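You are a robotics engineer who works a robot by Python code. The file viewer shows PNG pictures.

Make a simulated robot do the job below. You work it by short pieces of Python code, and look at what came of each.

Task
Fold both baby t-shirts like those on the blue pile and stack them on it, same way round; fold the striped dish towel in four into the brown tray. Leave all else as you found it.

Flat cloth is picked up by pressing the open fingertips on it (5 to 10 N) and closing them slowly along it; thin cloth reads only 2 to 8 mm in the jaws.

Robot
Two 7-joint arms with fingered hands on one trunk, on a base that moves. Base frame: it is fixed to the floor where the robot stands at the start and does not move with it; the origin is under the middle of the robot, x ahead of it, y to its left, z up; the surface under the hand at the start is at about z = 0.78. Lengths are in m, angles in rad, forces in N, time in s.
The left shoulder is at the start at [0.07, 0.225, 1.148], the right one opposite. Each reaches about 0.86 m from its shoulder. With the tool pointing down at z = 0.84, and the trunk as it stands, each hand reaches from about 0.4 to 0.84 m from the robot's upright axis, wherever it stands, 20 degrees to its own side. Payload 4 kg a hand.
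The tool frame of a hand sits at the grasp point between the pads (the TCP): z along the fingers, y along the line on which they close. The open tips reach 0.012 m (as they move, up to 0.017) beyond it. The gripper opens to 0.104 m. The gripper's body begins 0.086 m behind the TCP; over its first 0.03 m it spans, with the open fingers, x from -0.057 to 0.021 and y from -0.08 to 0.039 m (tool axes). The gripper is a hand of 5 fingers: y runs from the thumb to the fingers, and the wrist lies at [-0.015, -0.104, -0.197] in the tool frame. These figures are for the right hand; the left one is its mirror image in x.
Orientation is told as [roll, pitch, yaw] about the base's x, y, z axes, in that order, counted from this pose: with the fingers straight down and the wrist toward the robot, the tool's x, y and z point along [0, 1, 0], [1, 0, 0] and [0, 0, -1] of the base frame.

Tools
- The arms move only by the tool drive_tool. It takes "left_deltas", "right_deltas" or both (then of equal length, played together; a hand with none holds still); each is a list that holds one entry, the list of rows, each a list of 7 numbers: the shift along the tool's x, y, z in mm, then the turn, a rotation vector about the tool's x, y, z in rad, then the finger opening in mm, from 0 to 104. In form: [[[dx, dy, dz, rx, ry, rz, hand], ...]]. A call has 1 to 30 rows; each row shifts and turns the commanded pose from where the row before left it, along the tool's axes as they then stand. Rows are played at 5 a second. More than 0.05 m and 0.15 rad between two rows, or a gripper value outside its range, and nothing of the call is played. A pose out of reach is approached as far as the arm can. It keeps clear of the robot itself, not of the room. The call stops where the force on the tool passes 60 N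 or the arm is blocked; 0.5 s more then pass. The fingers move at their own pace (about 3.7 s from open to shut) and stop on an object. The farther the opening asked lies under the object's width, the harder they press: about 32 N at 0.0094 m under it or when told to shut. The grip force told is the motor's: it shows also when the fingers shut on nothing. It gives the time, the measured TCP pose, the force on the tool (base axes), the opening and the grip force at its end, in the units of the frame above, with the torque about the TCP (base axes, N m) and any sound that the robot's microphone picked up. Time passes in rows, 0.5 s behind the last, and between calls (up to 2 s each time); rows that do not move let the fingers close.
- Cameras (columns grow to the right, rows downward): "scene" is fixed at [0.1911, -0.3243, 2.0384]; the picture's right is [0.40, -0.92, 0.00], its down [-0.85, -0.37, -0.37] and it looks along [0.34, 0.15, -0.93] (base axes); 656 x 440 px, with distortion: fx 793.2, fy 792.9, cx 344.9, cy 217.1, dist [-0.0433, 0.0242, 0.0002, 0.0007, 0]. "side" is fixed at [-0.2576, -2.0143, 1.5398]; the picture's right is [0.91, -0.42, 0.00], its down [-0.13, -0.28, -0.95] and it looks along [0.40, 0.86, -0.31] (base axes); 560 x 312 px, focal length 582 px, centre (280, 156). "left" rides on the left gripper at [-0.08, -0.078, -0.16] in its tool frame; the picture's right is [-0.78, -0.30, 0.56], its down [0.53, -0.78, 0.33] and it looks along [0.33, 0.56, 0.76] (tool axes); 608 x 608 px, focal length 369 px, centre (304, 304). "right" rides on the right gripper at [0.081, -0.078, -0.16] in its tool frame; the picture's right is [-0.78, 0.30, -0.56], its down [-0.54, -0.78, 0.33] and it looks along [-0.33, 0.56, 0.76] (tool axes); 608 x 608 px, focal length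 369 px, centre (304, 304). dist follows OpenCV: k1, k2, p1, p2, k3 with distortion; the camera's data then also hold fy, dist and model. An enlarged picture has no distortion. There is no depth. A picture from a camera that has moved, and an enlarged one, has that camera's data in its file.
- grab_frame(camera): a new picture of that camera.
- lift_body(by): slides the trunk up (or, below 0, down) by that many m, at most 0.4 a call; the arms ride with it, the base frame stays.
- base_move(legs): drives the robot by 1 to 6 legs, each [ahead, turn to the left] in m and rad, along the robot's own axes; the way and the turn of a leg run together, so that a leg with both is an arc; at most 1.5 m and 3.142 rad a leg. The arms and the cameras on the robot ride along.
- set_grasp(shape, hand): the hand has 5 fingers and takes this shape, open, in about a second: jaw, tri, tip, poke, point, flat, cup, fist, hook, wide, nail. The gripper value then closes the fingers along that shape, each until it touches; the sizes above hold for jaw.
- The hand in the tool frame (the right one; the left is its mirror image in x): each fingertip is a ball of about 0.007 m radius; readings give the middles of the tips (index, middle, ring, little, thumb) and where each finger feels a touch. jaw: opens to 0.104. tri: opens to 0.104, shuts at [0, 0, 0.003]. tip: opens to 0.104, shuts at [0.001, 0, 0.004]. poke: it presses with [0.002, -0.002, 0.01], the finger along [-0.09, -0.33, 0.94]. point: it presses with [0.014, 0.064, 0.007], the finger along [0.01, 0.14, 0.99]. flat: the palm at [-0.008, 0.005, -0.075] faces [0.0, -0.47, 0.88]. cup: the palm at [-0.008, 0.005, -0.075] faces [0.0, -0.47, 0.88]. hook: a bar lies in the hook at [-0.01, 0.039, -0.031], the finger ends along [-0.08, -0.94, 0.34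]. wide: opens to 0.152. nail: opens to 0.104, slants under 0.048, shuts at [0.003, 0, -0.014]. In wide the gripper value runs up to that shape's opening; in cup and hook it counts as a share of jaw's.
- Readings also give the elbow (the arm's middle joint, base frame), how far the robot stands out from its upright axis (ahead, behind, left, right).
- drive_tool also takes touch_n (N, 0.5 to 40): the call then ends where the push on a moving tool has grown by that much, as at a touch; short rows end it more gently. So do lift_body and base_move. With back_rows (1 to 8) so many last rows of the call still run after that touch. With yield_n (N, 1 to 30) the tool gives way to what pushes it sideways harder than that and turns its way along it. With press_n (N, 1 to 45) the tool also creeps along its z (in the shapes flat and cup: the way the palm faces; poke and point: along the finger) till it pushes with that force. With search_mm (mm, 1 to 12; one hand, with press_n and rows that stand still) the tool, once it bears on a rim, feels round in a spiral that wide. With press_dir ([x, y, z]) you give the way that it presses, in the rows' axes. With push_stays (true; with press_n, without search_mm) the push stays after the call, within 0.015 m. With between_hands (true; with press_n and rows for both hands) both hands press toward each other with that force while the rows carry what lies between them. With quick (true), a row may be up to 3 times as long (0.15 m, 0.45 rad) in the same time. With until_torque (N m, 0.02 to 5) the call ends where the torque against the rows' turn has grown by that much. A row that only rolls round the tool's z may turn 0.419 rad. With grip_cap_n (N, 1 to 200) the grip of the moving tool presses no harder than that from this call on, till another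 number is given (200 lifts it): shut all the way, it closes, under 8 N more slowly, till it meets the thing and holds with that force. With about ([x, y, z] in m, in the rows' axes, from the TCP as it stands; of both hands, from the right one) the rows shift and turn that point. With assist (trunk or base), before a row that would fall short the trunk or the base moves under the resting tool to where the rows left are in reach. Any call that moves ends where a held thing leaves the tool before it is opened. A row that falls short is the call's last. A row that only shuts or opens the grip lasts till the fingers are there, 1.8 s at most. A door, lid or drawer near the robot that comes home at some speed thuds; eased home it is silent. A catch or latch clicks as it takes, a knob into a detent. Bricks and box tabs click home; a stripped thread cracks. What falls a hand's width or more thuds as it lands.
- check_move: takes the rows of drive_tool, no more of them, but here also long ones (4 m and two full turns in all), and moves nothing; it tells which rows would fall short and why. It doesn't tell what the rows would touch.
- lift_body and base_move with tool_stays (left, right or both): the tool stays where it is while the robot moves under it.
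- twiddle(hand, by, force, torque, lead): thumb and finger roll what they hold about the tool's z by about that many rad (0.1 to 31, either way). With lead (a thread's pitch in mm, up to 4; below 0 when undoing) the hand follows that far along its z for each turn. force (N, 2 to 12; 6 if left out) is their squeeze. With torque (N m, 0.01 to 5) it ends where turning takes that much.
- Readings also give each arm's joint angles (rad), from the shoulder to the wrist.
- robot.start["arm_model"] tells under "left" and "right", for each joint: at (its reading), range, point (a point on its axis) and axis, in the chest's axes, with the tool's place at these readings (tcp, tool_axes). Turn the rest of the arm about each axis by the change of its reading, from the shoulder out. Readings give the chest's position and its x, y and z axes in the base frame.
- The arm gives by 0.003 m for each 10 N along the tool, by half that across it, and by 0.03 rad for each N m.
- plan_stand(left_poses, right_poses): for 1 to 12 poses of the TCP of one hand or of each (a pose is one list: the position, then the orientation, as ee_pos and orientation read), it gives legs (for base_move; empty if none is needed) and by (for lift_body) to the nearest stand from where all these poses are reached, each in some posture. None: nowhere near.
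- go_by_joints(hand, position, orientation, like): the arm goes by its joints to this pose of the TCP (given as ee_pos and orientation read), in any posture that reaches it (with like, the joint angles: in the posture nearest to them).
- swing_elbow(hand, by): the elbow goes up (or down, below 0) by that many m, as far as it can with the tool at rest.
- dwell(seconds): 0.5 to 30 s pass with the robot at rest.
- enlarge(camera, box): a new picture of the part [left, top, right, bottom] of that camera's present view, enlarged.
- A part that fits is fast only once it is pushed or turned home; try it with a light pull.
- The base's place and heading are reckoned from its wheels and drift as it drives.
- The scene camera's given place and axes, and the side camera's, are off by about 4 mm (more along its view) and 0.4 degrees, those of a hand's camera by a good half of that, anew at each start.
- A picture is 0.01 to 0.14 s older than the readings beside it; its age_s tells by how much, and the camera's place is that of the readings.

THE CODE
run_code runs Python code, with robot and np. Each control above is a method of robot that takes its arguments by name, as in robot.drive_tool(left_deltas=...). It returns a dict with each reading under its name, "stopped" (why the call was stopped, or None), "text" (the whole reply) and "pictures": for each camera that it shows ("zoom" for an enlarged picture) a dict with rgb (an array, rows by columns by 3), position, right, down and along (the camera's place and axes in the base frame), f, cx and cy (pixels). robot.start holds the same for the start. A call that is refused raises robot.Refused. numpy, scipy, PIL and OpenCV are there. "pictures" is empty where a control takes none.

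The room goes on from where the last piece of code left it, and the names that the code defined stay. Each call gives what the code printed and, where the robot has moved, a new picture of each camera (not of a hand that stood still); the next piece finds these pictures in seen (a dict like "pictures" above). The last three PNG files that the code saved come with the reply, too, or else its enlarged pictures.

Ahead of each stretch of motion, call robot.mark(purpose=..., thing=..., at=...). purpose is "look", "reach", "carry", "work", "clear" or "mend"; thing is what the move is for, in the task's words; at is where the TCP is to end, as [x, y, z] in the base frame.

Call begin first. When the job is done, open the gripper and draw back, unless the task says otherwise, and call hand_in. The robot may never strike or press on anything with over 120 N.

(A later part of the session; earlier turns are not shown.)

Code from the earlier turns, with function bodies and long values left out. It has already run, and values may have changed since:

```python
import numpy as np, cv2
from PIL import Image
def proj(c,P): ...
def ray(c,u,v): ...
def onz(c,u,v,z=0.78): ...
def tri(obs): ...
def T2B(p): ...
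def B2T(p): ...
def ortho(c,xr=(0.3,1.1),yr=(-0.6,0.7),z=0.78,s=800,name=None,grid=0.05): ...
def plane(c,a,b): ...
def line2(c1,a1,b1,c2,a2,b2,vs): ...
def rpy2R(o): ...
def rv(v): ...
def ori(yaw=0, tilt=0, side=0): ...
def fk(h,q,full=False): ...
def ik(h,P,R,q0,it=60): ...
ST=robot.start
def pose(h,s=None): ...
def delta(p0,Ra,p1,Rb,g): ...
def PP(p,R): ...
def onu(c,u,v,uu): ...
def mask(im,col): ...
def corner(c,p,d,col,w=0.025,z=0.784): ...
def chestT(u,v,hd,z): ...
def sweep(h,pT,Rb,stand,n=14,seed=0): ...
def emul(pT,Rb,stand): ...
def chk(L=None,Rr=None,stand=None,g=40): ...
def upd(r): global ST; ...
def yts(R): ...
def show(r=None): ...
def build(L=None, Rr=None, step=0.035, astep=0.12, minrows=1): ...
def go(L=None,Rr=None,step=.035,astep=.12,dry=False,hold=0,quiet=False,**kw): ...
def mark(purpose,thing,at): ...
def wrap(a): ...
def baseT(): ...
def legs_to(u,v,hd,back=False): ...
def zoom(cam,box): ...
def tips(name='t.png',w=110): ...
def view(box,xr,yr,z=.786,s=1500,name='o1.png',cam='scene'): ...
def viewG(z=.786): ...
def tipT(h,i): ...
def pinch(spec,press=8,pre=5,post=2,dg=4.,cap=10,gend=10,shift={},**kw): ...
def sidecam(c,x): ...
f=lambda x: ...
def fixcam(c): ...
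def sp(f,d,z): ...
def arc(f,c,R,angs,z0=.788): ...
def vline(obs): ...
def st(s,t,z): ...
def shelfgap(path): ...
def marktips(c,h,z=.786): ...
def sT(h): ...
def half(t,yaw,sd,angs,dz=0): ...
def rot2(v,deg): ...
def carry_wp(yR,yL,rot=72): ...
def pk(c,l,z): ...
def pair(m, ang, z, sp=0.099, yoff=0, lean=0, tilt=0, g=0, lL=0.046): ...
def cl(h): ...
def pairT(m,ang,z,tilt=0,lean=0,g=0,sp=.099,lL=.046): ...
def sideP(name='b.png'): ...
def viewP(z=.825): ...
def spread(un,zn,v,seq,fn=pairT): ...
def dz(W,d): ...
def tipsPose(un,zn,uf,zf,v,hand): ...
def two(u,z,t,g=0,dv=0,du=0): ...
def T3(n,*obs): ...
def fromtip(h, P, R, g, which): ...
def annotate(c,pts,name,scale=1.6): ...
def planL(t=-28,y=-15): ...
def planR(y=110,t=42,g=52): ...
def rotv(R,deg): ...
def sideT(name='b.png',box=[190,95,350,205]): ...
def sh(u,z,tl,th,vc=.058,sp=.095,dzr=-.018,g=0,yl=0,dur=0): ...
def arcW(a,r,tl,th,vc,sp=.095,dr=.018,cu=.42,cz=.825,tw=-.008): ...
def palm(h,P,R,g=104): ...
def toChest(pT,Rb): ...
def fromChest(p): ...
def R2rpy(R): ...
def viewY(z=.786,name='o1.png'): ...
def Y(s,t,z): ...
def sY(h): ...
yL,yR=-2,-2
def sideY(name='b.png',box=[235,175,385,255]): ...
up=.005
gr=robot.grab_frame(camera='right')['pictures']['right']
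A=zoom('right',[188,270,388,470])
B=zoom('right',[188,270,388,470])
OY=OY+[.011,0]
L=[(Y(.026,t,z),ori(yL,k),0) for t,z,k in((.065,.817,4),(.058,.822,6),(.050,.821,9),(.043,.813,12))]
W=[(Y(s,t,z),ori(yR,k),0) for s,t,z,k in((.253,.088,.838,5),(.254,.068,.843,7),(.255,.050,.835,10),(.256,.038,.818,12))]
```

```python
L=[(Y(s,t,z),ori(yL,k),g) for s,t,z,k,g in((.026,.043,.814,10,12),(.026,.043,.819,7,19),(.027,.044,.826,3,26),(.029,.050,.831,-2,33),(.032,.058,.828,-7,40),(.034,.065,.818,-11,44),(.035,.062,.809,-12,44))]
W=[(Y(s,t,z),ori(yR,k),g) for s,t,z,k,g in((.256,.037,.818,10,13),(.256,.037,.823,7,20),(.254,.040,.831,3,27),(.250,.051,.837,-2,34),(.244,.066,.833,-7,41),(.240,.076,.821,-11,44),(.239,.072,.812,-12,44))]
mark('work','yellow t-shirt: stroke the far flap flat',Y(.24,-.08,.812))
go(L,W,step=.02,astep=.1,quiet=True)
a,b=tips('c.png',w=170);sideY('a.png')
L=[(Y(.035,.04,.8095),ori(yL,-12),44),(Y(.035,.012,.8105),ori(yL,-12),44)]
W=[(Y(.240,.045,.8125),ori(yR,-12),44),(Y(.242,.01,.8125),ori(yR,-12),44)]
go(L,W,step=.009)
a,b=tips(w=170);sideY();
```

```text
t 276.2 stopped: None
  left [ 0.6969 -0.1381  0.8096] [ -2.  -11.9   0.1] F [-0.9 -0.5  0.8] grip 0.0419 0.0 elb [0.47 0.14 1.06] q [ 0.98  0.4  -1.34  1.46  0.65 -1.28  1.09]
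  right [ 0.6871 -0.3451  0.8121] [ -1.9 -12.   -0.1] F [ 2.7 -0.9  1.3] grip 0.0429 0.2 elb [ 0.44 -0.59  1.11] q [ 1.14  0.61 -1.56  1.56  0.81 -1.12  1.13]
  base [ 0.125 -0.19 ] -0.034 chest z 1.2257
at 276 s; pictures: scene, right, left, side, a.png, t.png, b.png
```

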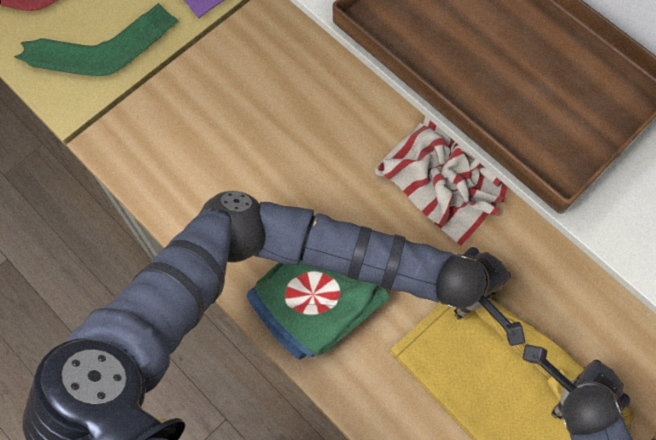

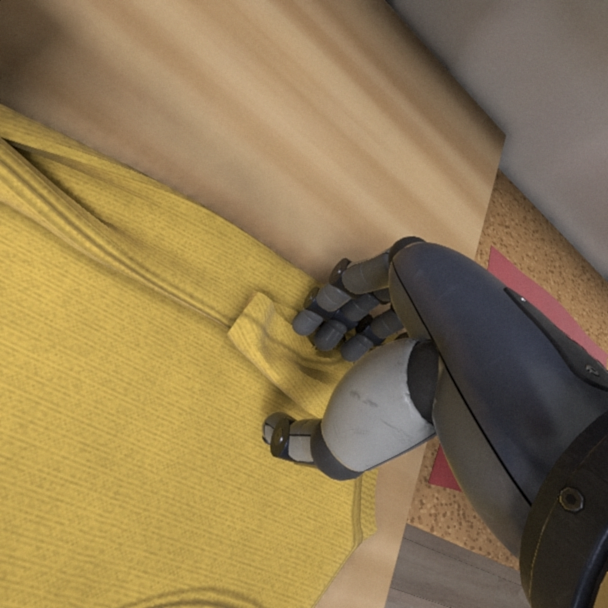

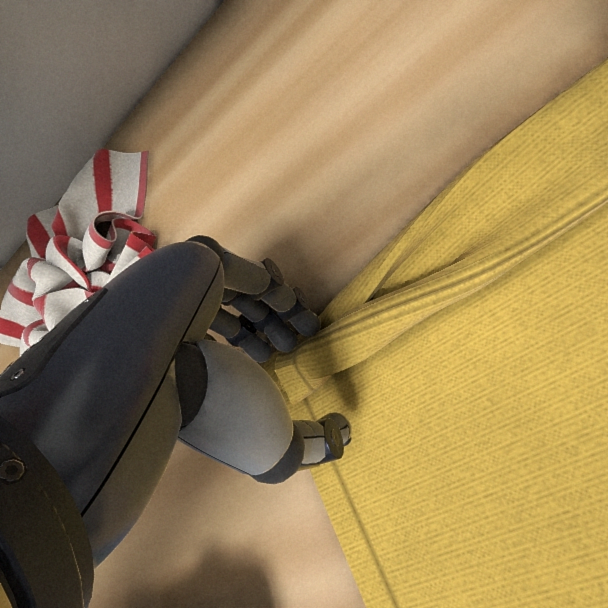

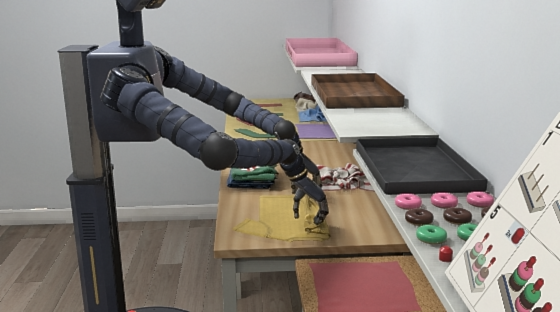

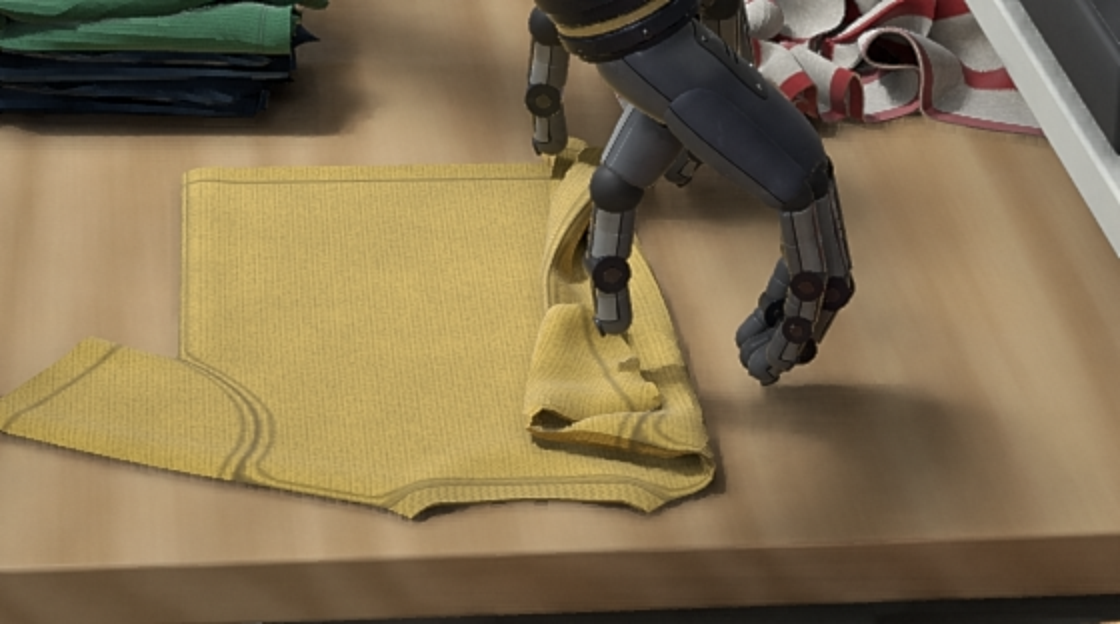

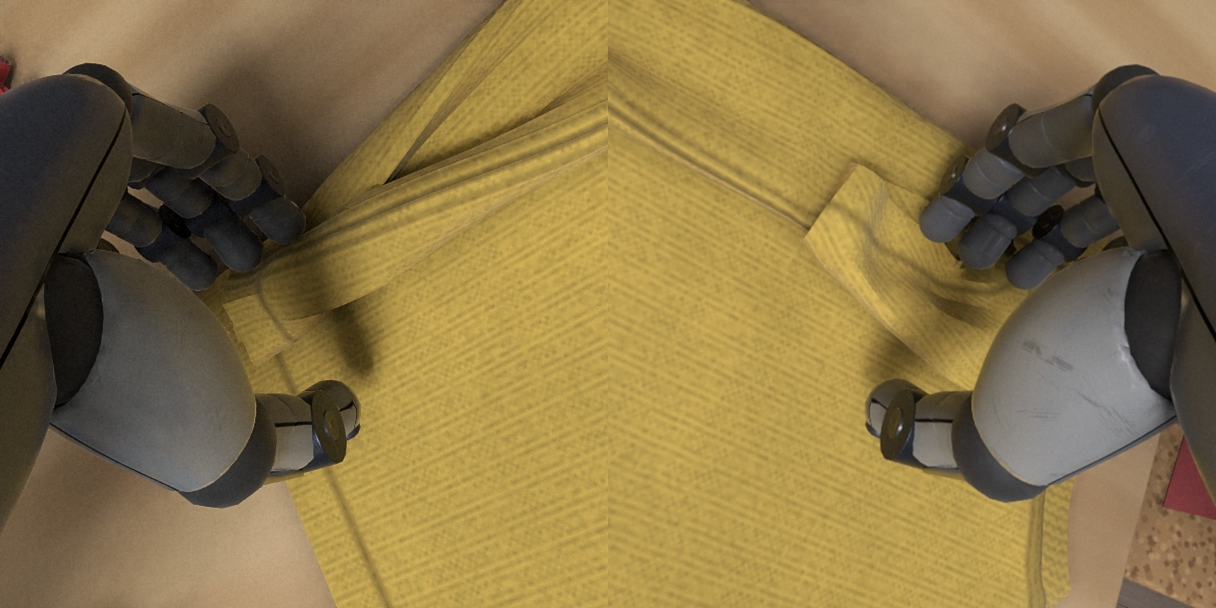

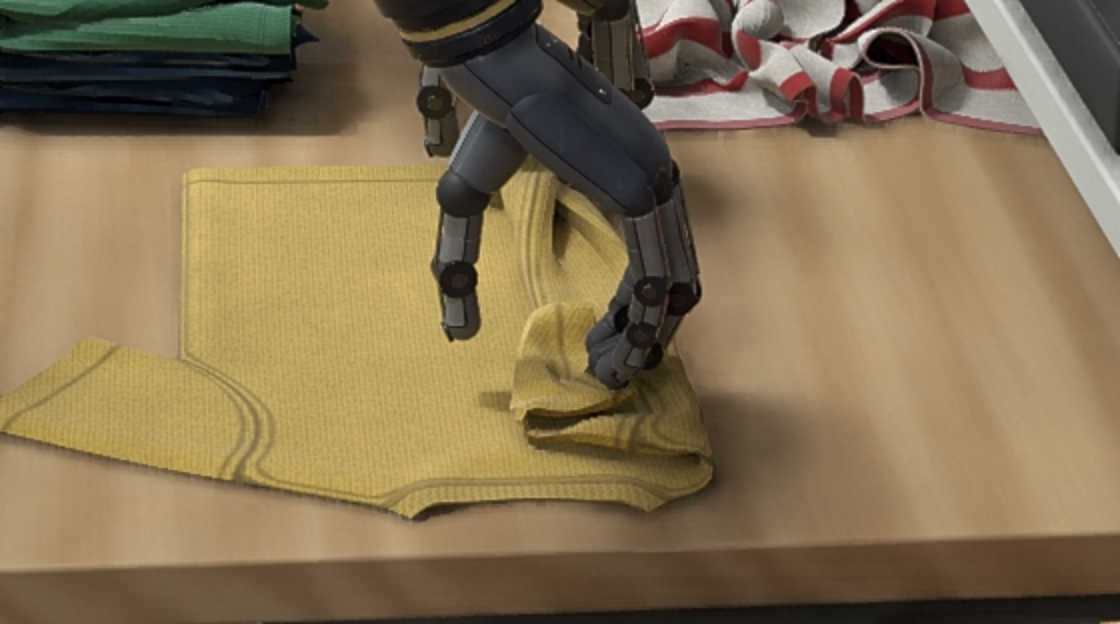

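```python
zl=zoom('left',[230,230,470,470]);Image.fromarray(zl['rgb']).resize((912,912),Image.BICUBIC).save('a.png')
c=view([420,240,620,420],(.58,.80),(-.40,-.06),z=.795,s=2600);sideY('b.png',[280,180,340,225]);
print([tipT('left',i).round(3) for i in range(5)])
```

```text
[array([ 0.724, -0.146,  0.8  ]), array([ 0.725, -0.128,  0.8  ]), array([ 0.728, -0.111,  0.804]), array([ 0.732, -0.096,  0.815]), array([ 0.666, -0.137,  0.813])]
at 276 s; pictures: a.png, o1.png, b.png
```

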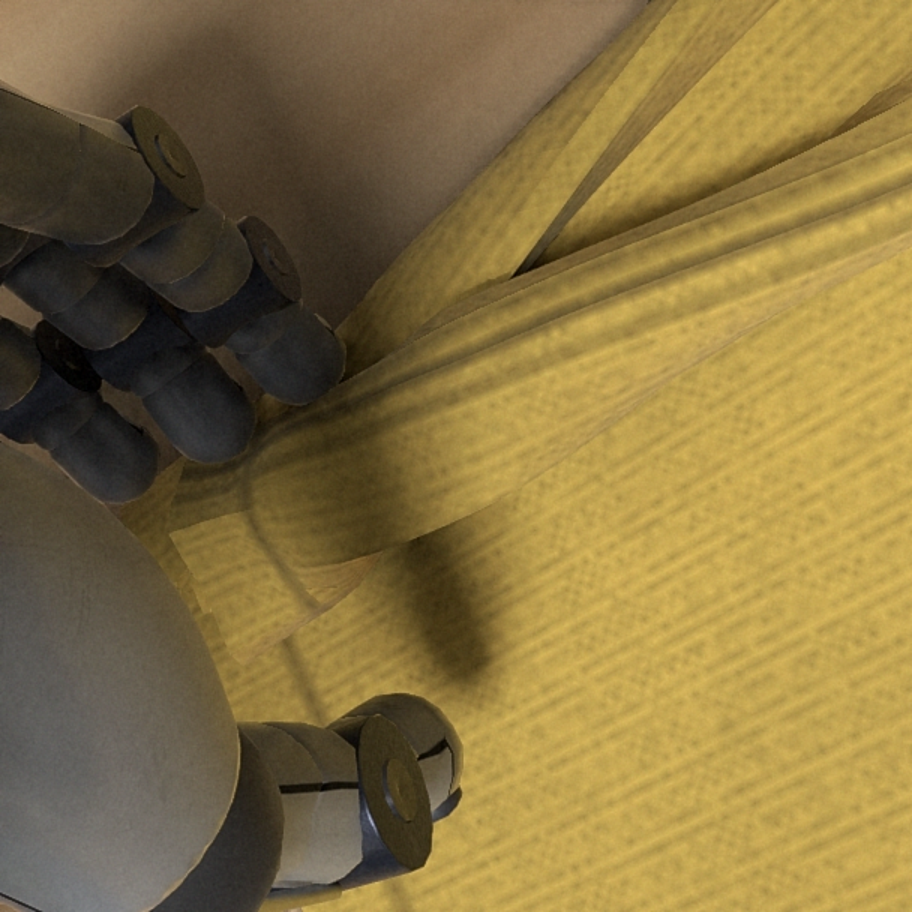

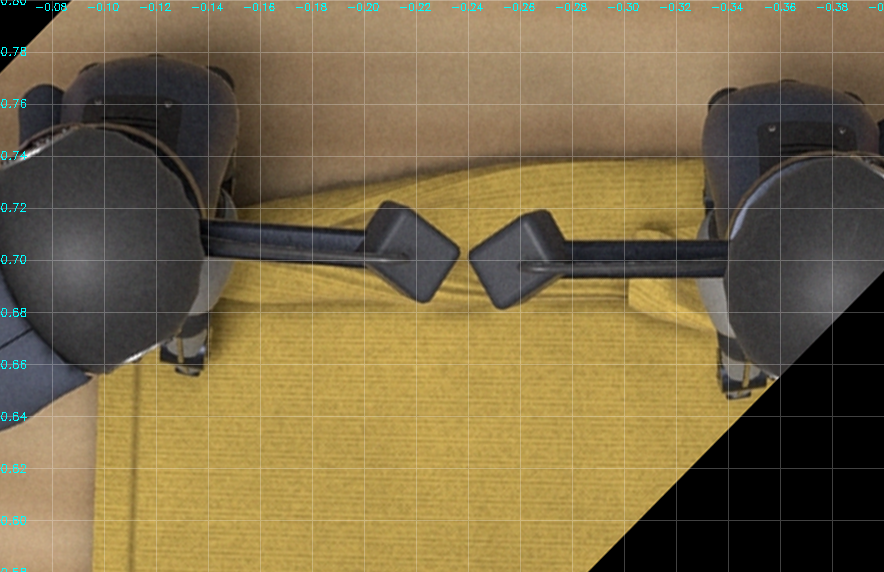

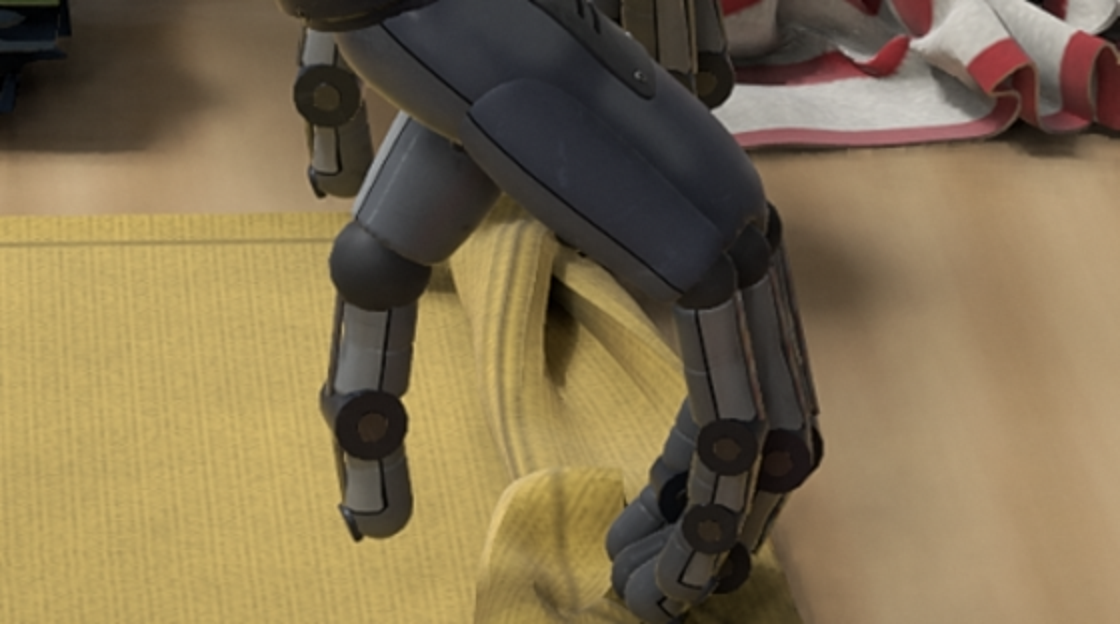

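```python
W=[(Y(.243,-.02,.812),ori(yR,-12),44),(Y(.246,-.055,.811),ori(yR,-12),44),(Y(.25,-.088,.8095),ori(yR,-12),44)]
go(None,W,step=.009)
b=zoom('right',[118,200,458,540]);Image.fromarray(b['rgb']).save('a.png');sideY('c.png');s2=sideY('b.png',[280,180,340,225]);
```

```text
t 279.3 stopped: None
  left [ 0.697  -0.1381  0.8097] [ -2.  -11.9   0.1] F [-1.1 -0.7  0.9] grip 0.0419 0.1 elb [0.47 0.14 1.06] q [ 0.98  0.4  -1.34  1.46  0.65 -1.27  1.08]
  right [ 0.5892 -0.3502  0.8097] [ -2.4 -12.    0. ] F [ 1.6 -0.9  0.6] grip 0.0429 0.0 elb [ 0.4  -0.63  1.1 ] q [ 1.05  0.77 -1.6   1.92  0.64 -1.23  1.35]
  base [ 0.125 -0.19 ] -0.034 chest z 1.2271
at 279 s; pictures: scene, right, side, a.png, c.png, b.png
```

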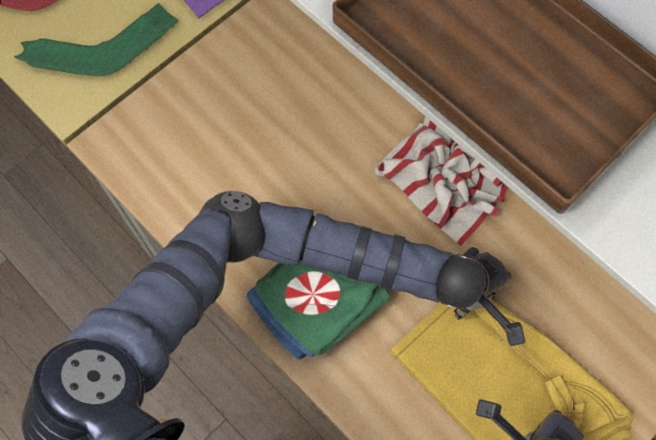

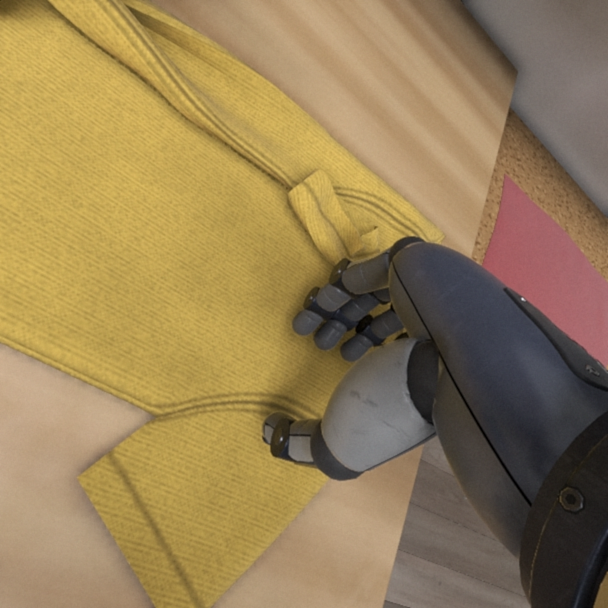

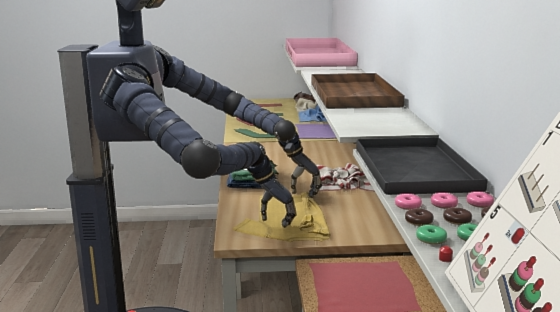

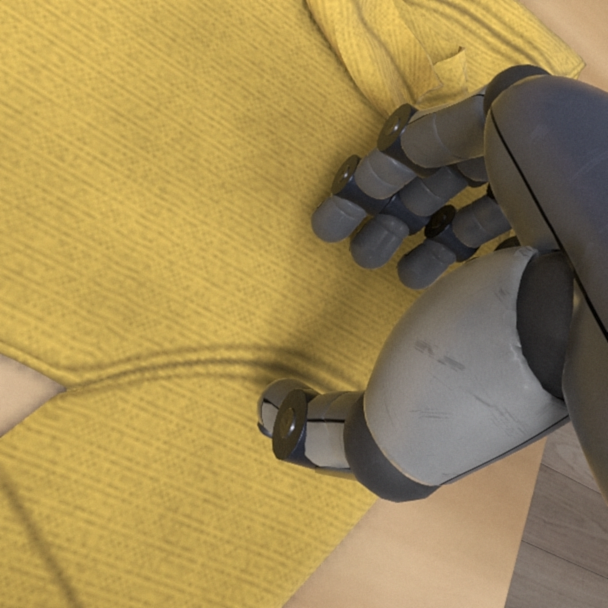

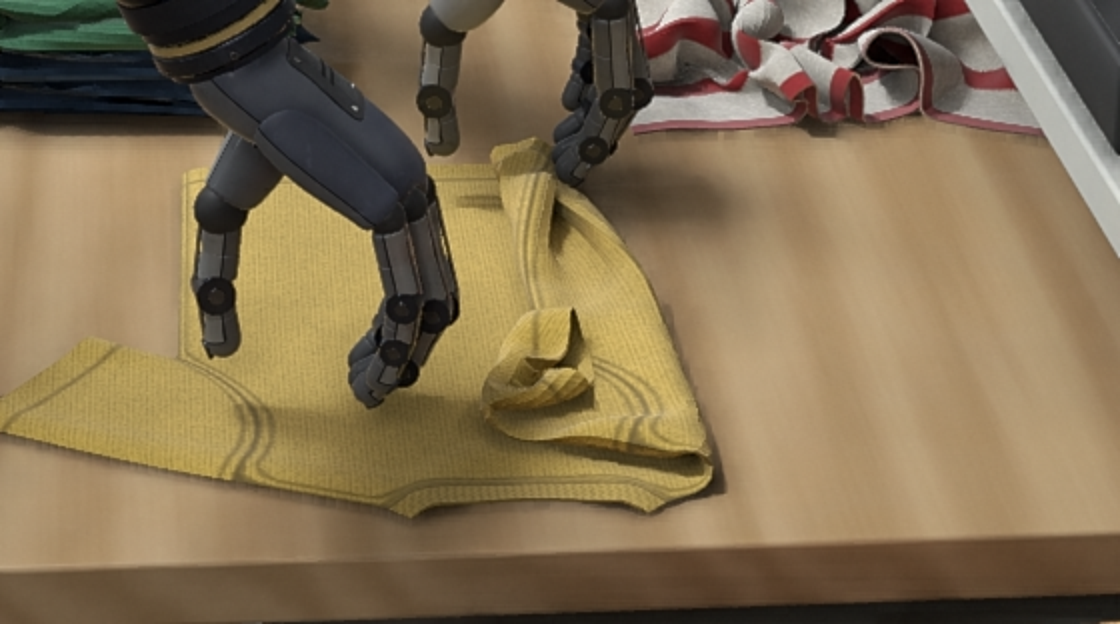

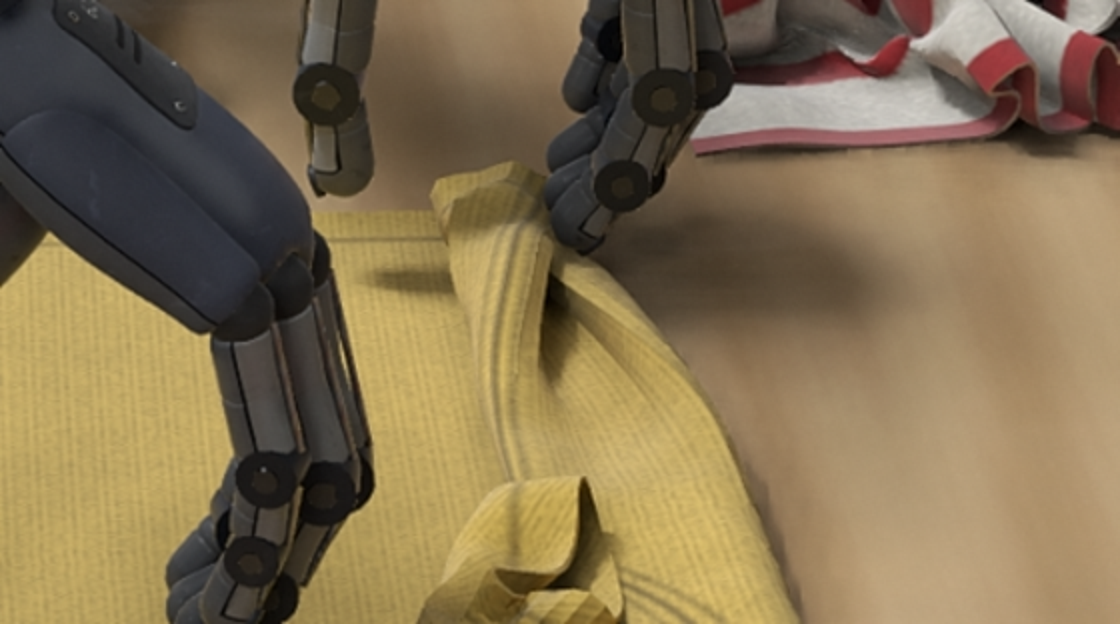

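```python
zr=zoom('right',[270,150,410,290]);zs=zoom('scene',[520,355,620,435]);s2=zoom('side',[290,205,340,240])
Image.fromarray(zr['rgb']).resize((912,912),Image.BICUBIC).save('a.png');Image.fromarray(zs['rgb']).resize((984,660),Image.BICUBIC).save('c.png');Image.fromarray(s2['rgb']).resize((1120,624),Image.BICUBIC).save('b.png')
```

```text
at 279 s; pictures: a.png, c.png, b.png
```

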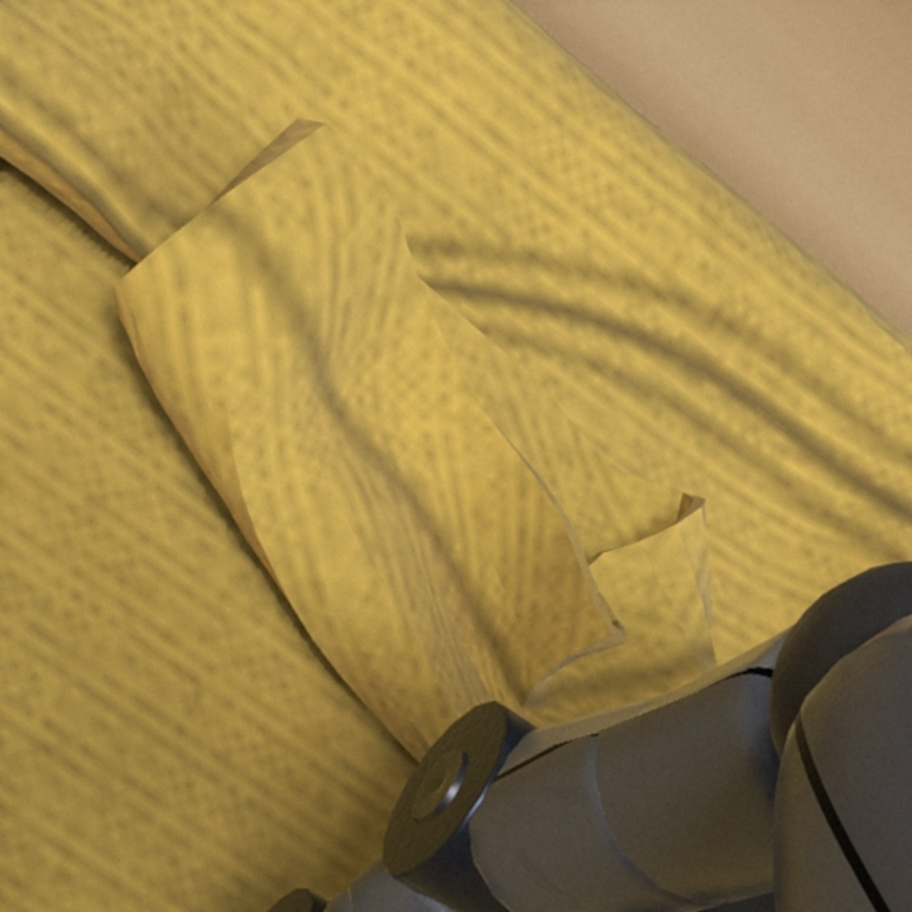

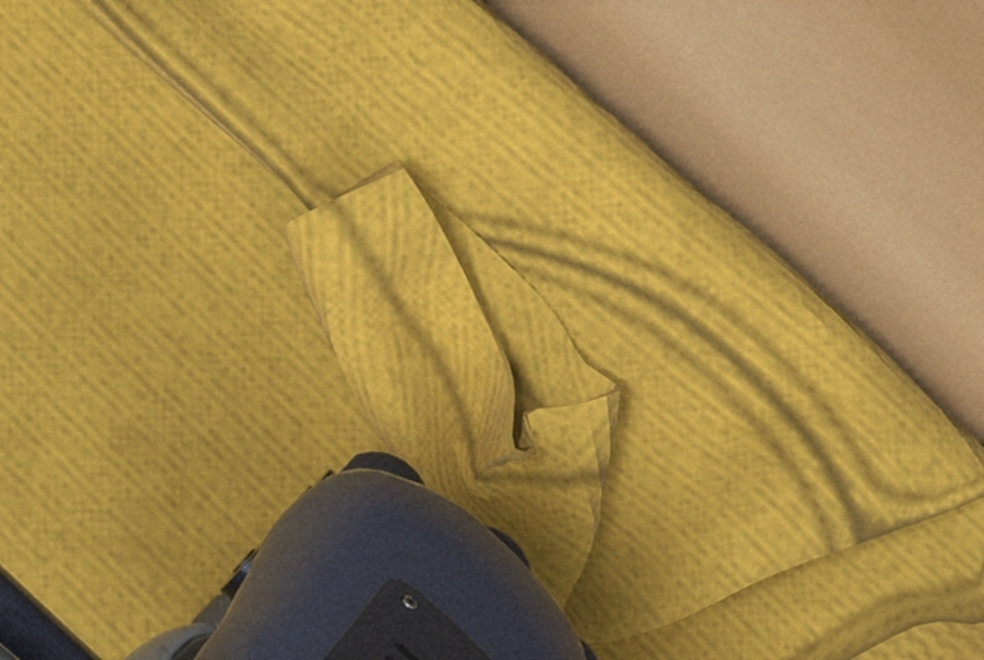

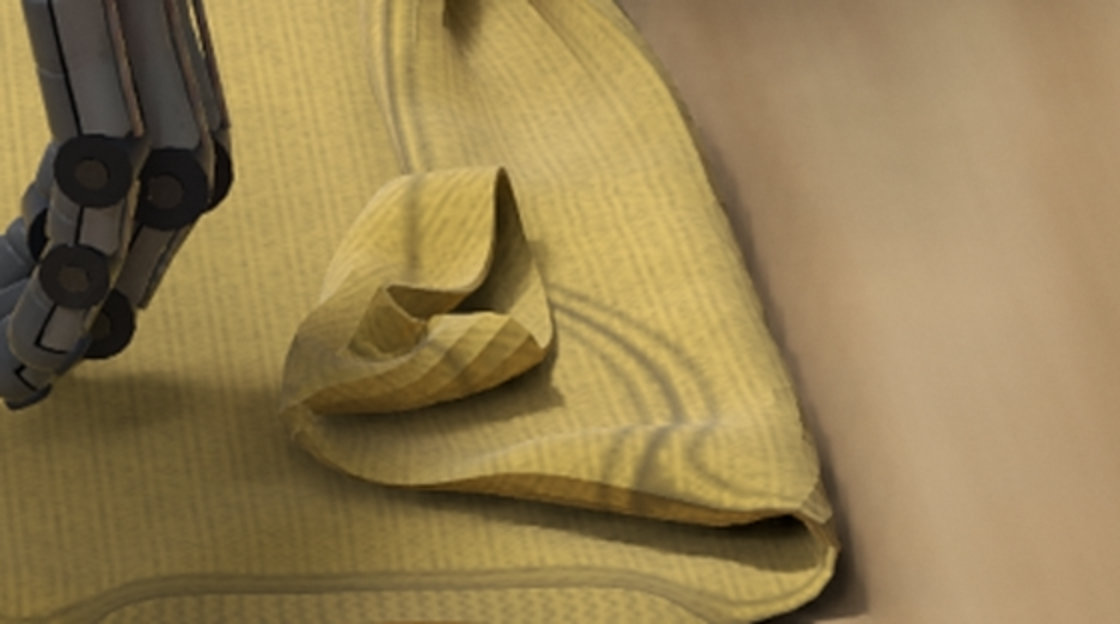

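```python
OFFS=np.array([.008,-.003,0])
def zoom(cam,box):
    c=fixcam(robot.enlarge(camera=cam,box=box)['pictures']['zoom'])
    if cam in('scene','side'): c=dict(c);c['position']=np.array(c['position'])+T2B(OFFS)
    return c
zs=zoom('scene',[520,355,620,435]);s2=zoom('side',[290,205,340,240])
T3('tip',(zr,700/1.5,498/1.5),(zs,615/1.5,390/1.5),(s2,545/2,355/2))
T3('lowcuff',(zr,315/1.5,122/1.5),(zs,400/1.5,166/1.5),(s2,500/2,168/2))
T3('kink',(zr,620/1.5,635/1.5),(zs,520/1.5,448/1.5),(s2,388/2,288/2))
T3('apexlow',(zr,120/1.5,290/1.5),(zs,288/1.5,225/1.5))
zs2=zoom('scene',[440,270,540,350]);s3=zoom('side',[280,180,340,225]);zl=zoom('left',[230,230,470,470]);zr2=zoom('right',[0,0,200,200])
Image.fromarray(zs2['rgb']).resize((984,660),Image.BICUBIC).save('c.png')
T3('hemstitch',(zl,248/1.5,470/1.5),(s3,520/2,205/2))
T3('hemapex',(zl,232/1.5,655/1.5),(s3,432/2,190/2))
T3('hemcorner',(zl,183/1.5,462/1.5),(s3,515/2,163/2))
```

```text
tip [ 0.7085 -0.3688  0.7959] [[-9.9, -3.1], [8.8, -0.0], [-4.4, -0.3]]
lowcuff [ 0.708  -0.312   0.8049] [[-4.8, -2.8], [3.6, 0.7], [-1.4, 0.3]]
kink [ 0.683  -0.3616  0.8053] [[-3.3, -10.2], [3.9, 2.6], [-3.3, 1.1]]
apexlow [ 0.6862 -0.3048  0.7961] [[-3.9, -5.3], [1.7, 2.7]]
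hemstitch [ 0.7139 -0.1299  0.7974] [[2.7, 3.8], [1.9, -0.5]]
hemapex [ 0.6931 -0.1126  0.7947] [[0.4, 0.9], [0.4, 0.1]]
hemcorner [ 0.7147 -0.1268  0.8081] [[8.7, 11.0], [5.6, -2.3]]
at 279 s; pictures: c.png
```

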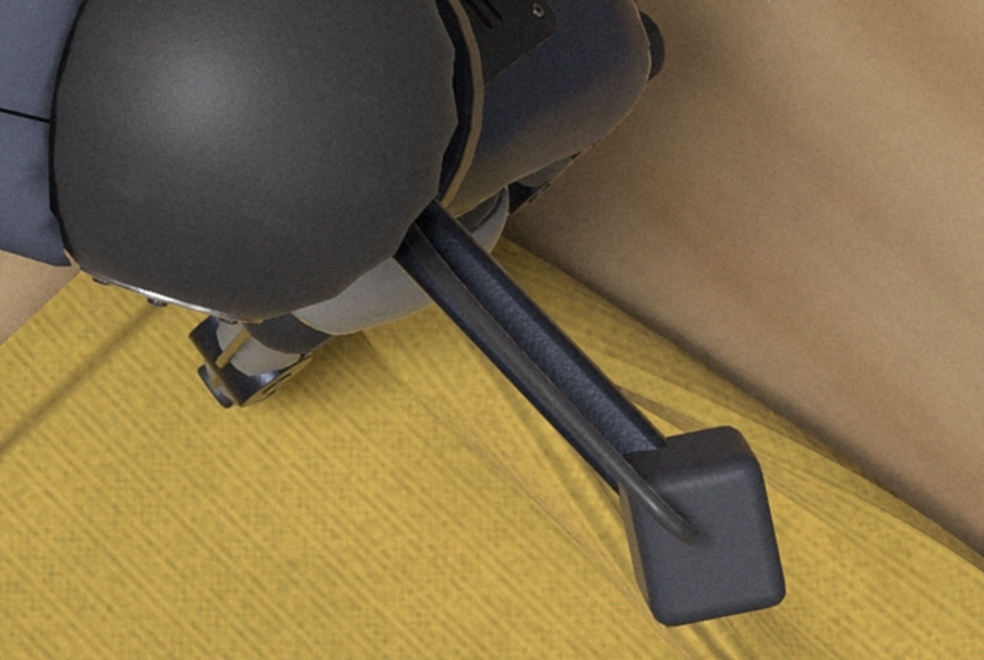

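```python
Rs=ori(-2,-12,4);Lt=ori(-2,14)
L=[([.70,-.139,.83],ori(-2,-6),44),([.735,-.185,.832],ori(-2,8),44),fromtip('left',(.722,-.228,.812),Lt,44,-1),fromtip('left',(.722,-.228,.800),Lt,44,-1)]
W=[([.61,-.345,.835],ori(-2,-12,2),44),fromtip('right',(.70,-.337,.826),Rs,44,1),fromtip('right',(.727,-.335,.815),Rs,44,1),fromtip('right',(.727,-.335,.7975),Rs,44,1)]
go(L,W,dry=True)
print(np.round(L[-1][0],3),np.round(W[-1][0],3))
```

```text
7 rows; shelf gap {'left': 0.098, 'right': 0.08}
every row is in reach
[ 0.749 -0.229  0.81 ] [ 0.699 -0.334  0.807]
at 279 s; pictures: scene, side
```

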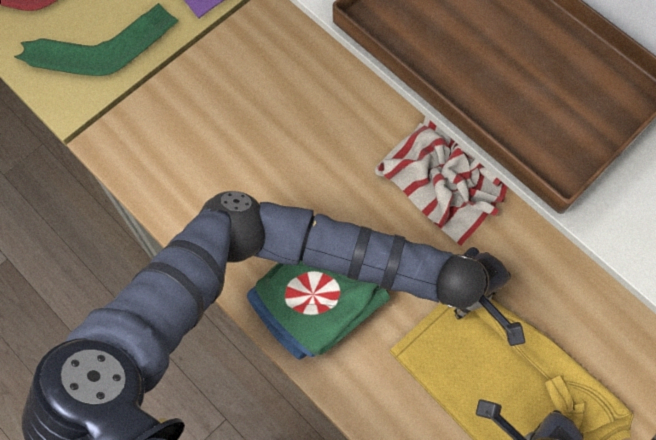

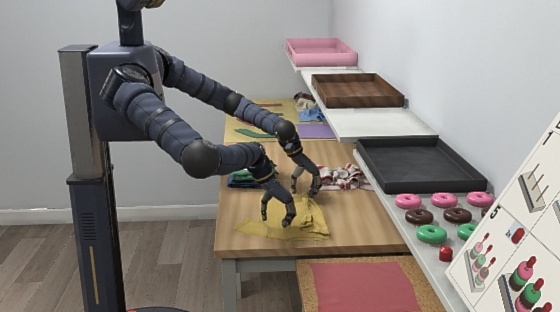

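```python
L=[([.705,-.130,.828],ori(-2,-8),44),([.715,-.115,.84],ori(-2,0),44),([.715,-.115,.84],ori(-2,0),44),([.715,-.115,.84],ori(-2,0),44)]
mark('mend','yellow t-shirt: stroke the far cuff flat',fromtip('right',(.605,-.345,.7955),Rs,44,1)[0])
go(L,W,quiet=True)
print([tipT('right',i).round(4) for i in range(3)])
go(None,[fromtip('right',P,Rs,44,1) for P in((.71,-.335,.796),(.675,-.337,.796),(.645,-.34,.7955))],step=.008)
print([tipT('right',i).round(4) for i in range(3)])
a,b=tips(w=170);sideY();
```

```text
[array([ 0.727 , -0.3289,  0.7979]), array([ 0.7261, -0.3447,  0.7964]), array([ 0.7272, -0.3618,  0.797 ])]
t 283.5 stopped: None
  left [ 0.715  -0.1152  0.8399] [-1.5 -0.   0. ] F [-1.2 -0.8 -1.3] grip 0.0419 0.0 elb [0.46 0.17 1.07] q [ 0.99  0.51 -1.36  1.62  0.47 -1.23  1.21]
  right [ 0.6173 -0.3398  0.8053] [ -1.7 -11.9   4.1] F [-0.2 -2.4  1.8] grip 0.0429 0.0 elb [ 0.41 -0.63  1.1 ] q [ 1.05  0.74 -1.57  1.82  0.69 -1.12  1.31]
  base [ 0.125 -0.19 ] -0.034 chest z 1.2269
[array([ 0.6449, -0.3353,  0.7966]), array([ 0.644 , -0.3511,  0.7951]), array([ 0.6451, -0.3682,  0.7958])]
at 284 s; pictures: scene, right, left, side, t.png, b.png
```

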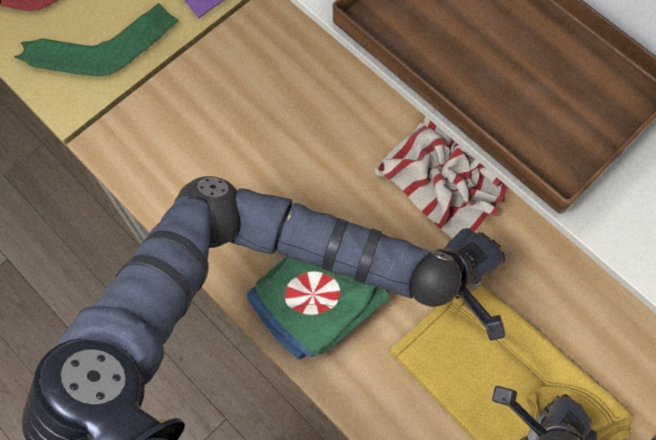

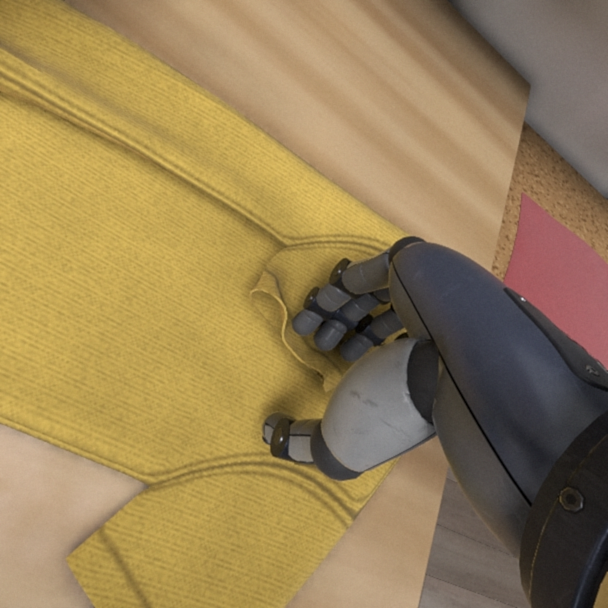

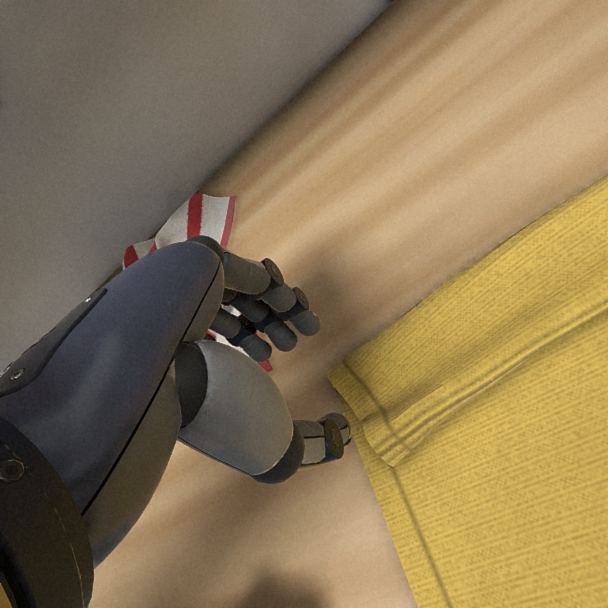

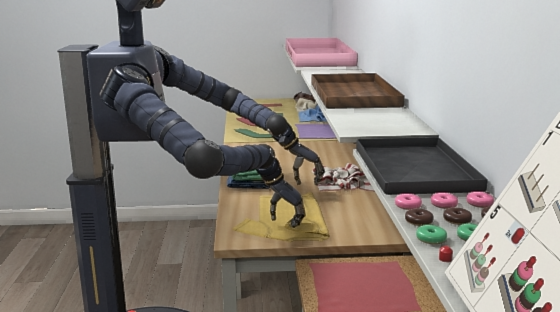

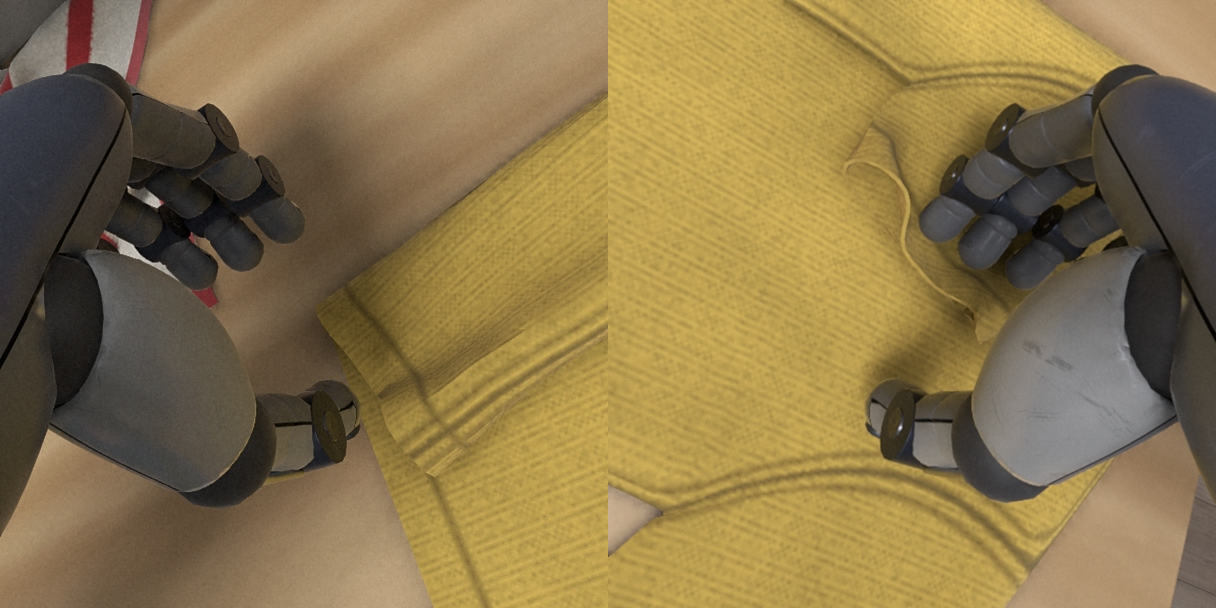

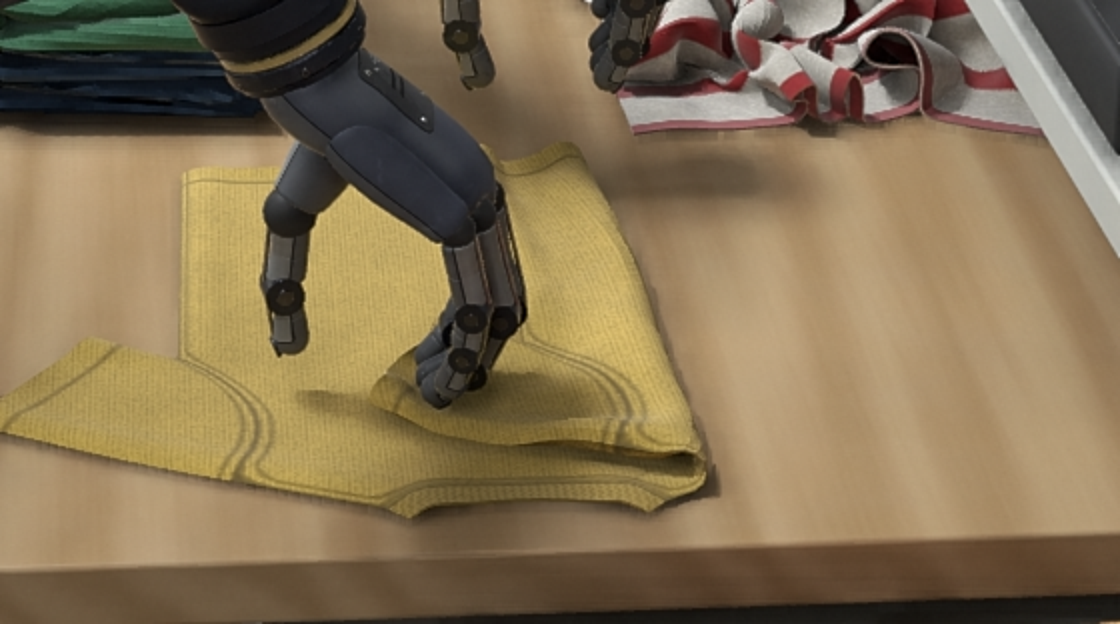

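```python
go(None,[fromtip('right',P,Rs,44,1) for P in((.612,-.345,.795),)],step=.009,quiet=True)
L=[([.66,-.118,.845],ori(-2,1),36),([.58,-.122,.84],ori(-2,2),32)]
W=[([.56,-.348,.822],ori(-2,-5,2),50),([.50,-.352,.835],ori(-2,2),50)]
mark('reach','yellow t-shirt: near sleeve and hem',[.50,-.352,.792])
go(L,W,step=.03)
gl=robot.grab_frame(camera='left')['pictures']['left'];gr=robot.grab_frame(camera='right')['pictures']['right']
c=view([400,240,656,440],(.44,.80),(-.48,-.08),z=.787,s=1800)
ortho(gl,(.44,.80),(-.48,-.08),z=.785,s=1800,name='a.png',grid=.02);ortho(gr,(.44,.80),(-.48,-.08),z=.785,s=1800,name='c.png',grid=.02);
```

```text
t 287.0 stopped: None
  left [ 0.5801 -0.1207  0.84  ] [-2.3  1.8  0. ] F [-0.8 -0.7  0.4] grip 0.032 0.0 elb [0.42 0.2  1.04] q [ 0.85  0.62 -1.45  2.09  0.24 -1.48  1.44]
  right [ 0.5006 -0.3521  0.8339] [-1.9  1.9 -0.1] F [ 1.3 -2.3  0.9] grip 0.0488 0.1 elb [ 0.35 -0.67  1.09] q [ 0.9   0.9  -1.69  2.34  0.12 -1.43  1.63]
  base [ 0.125 -0.19 ] -0.034 chest z 1.226
at 287 s; pictures: scene, right, left, side, o1.png, a.png, c.png
```

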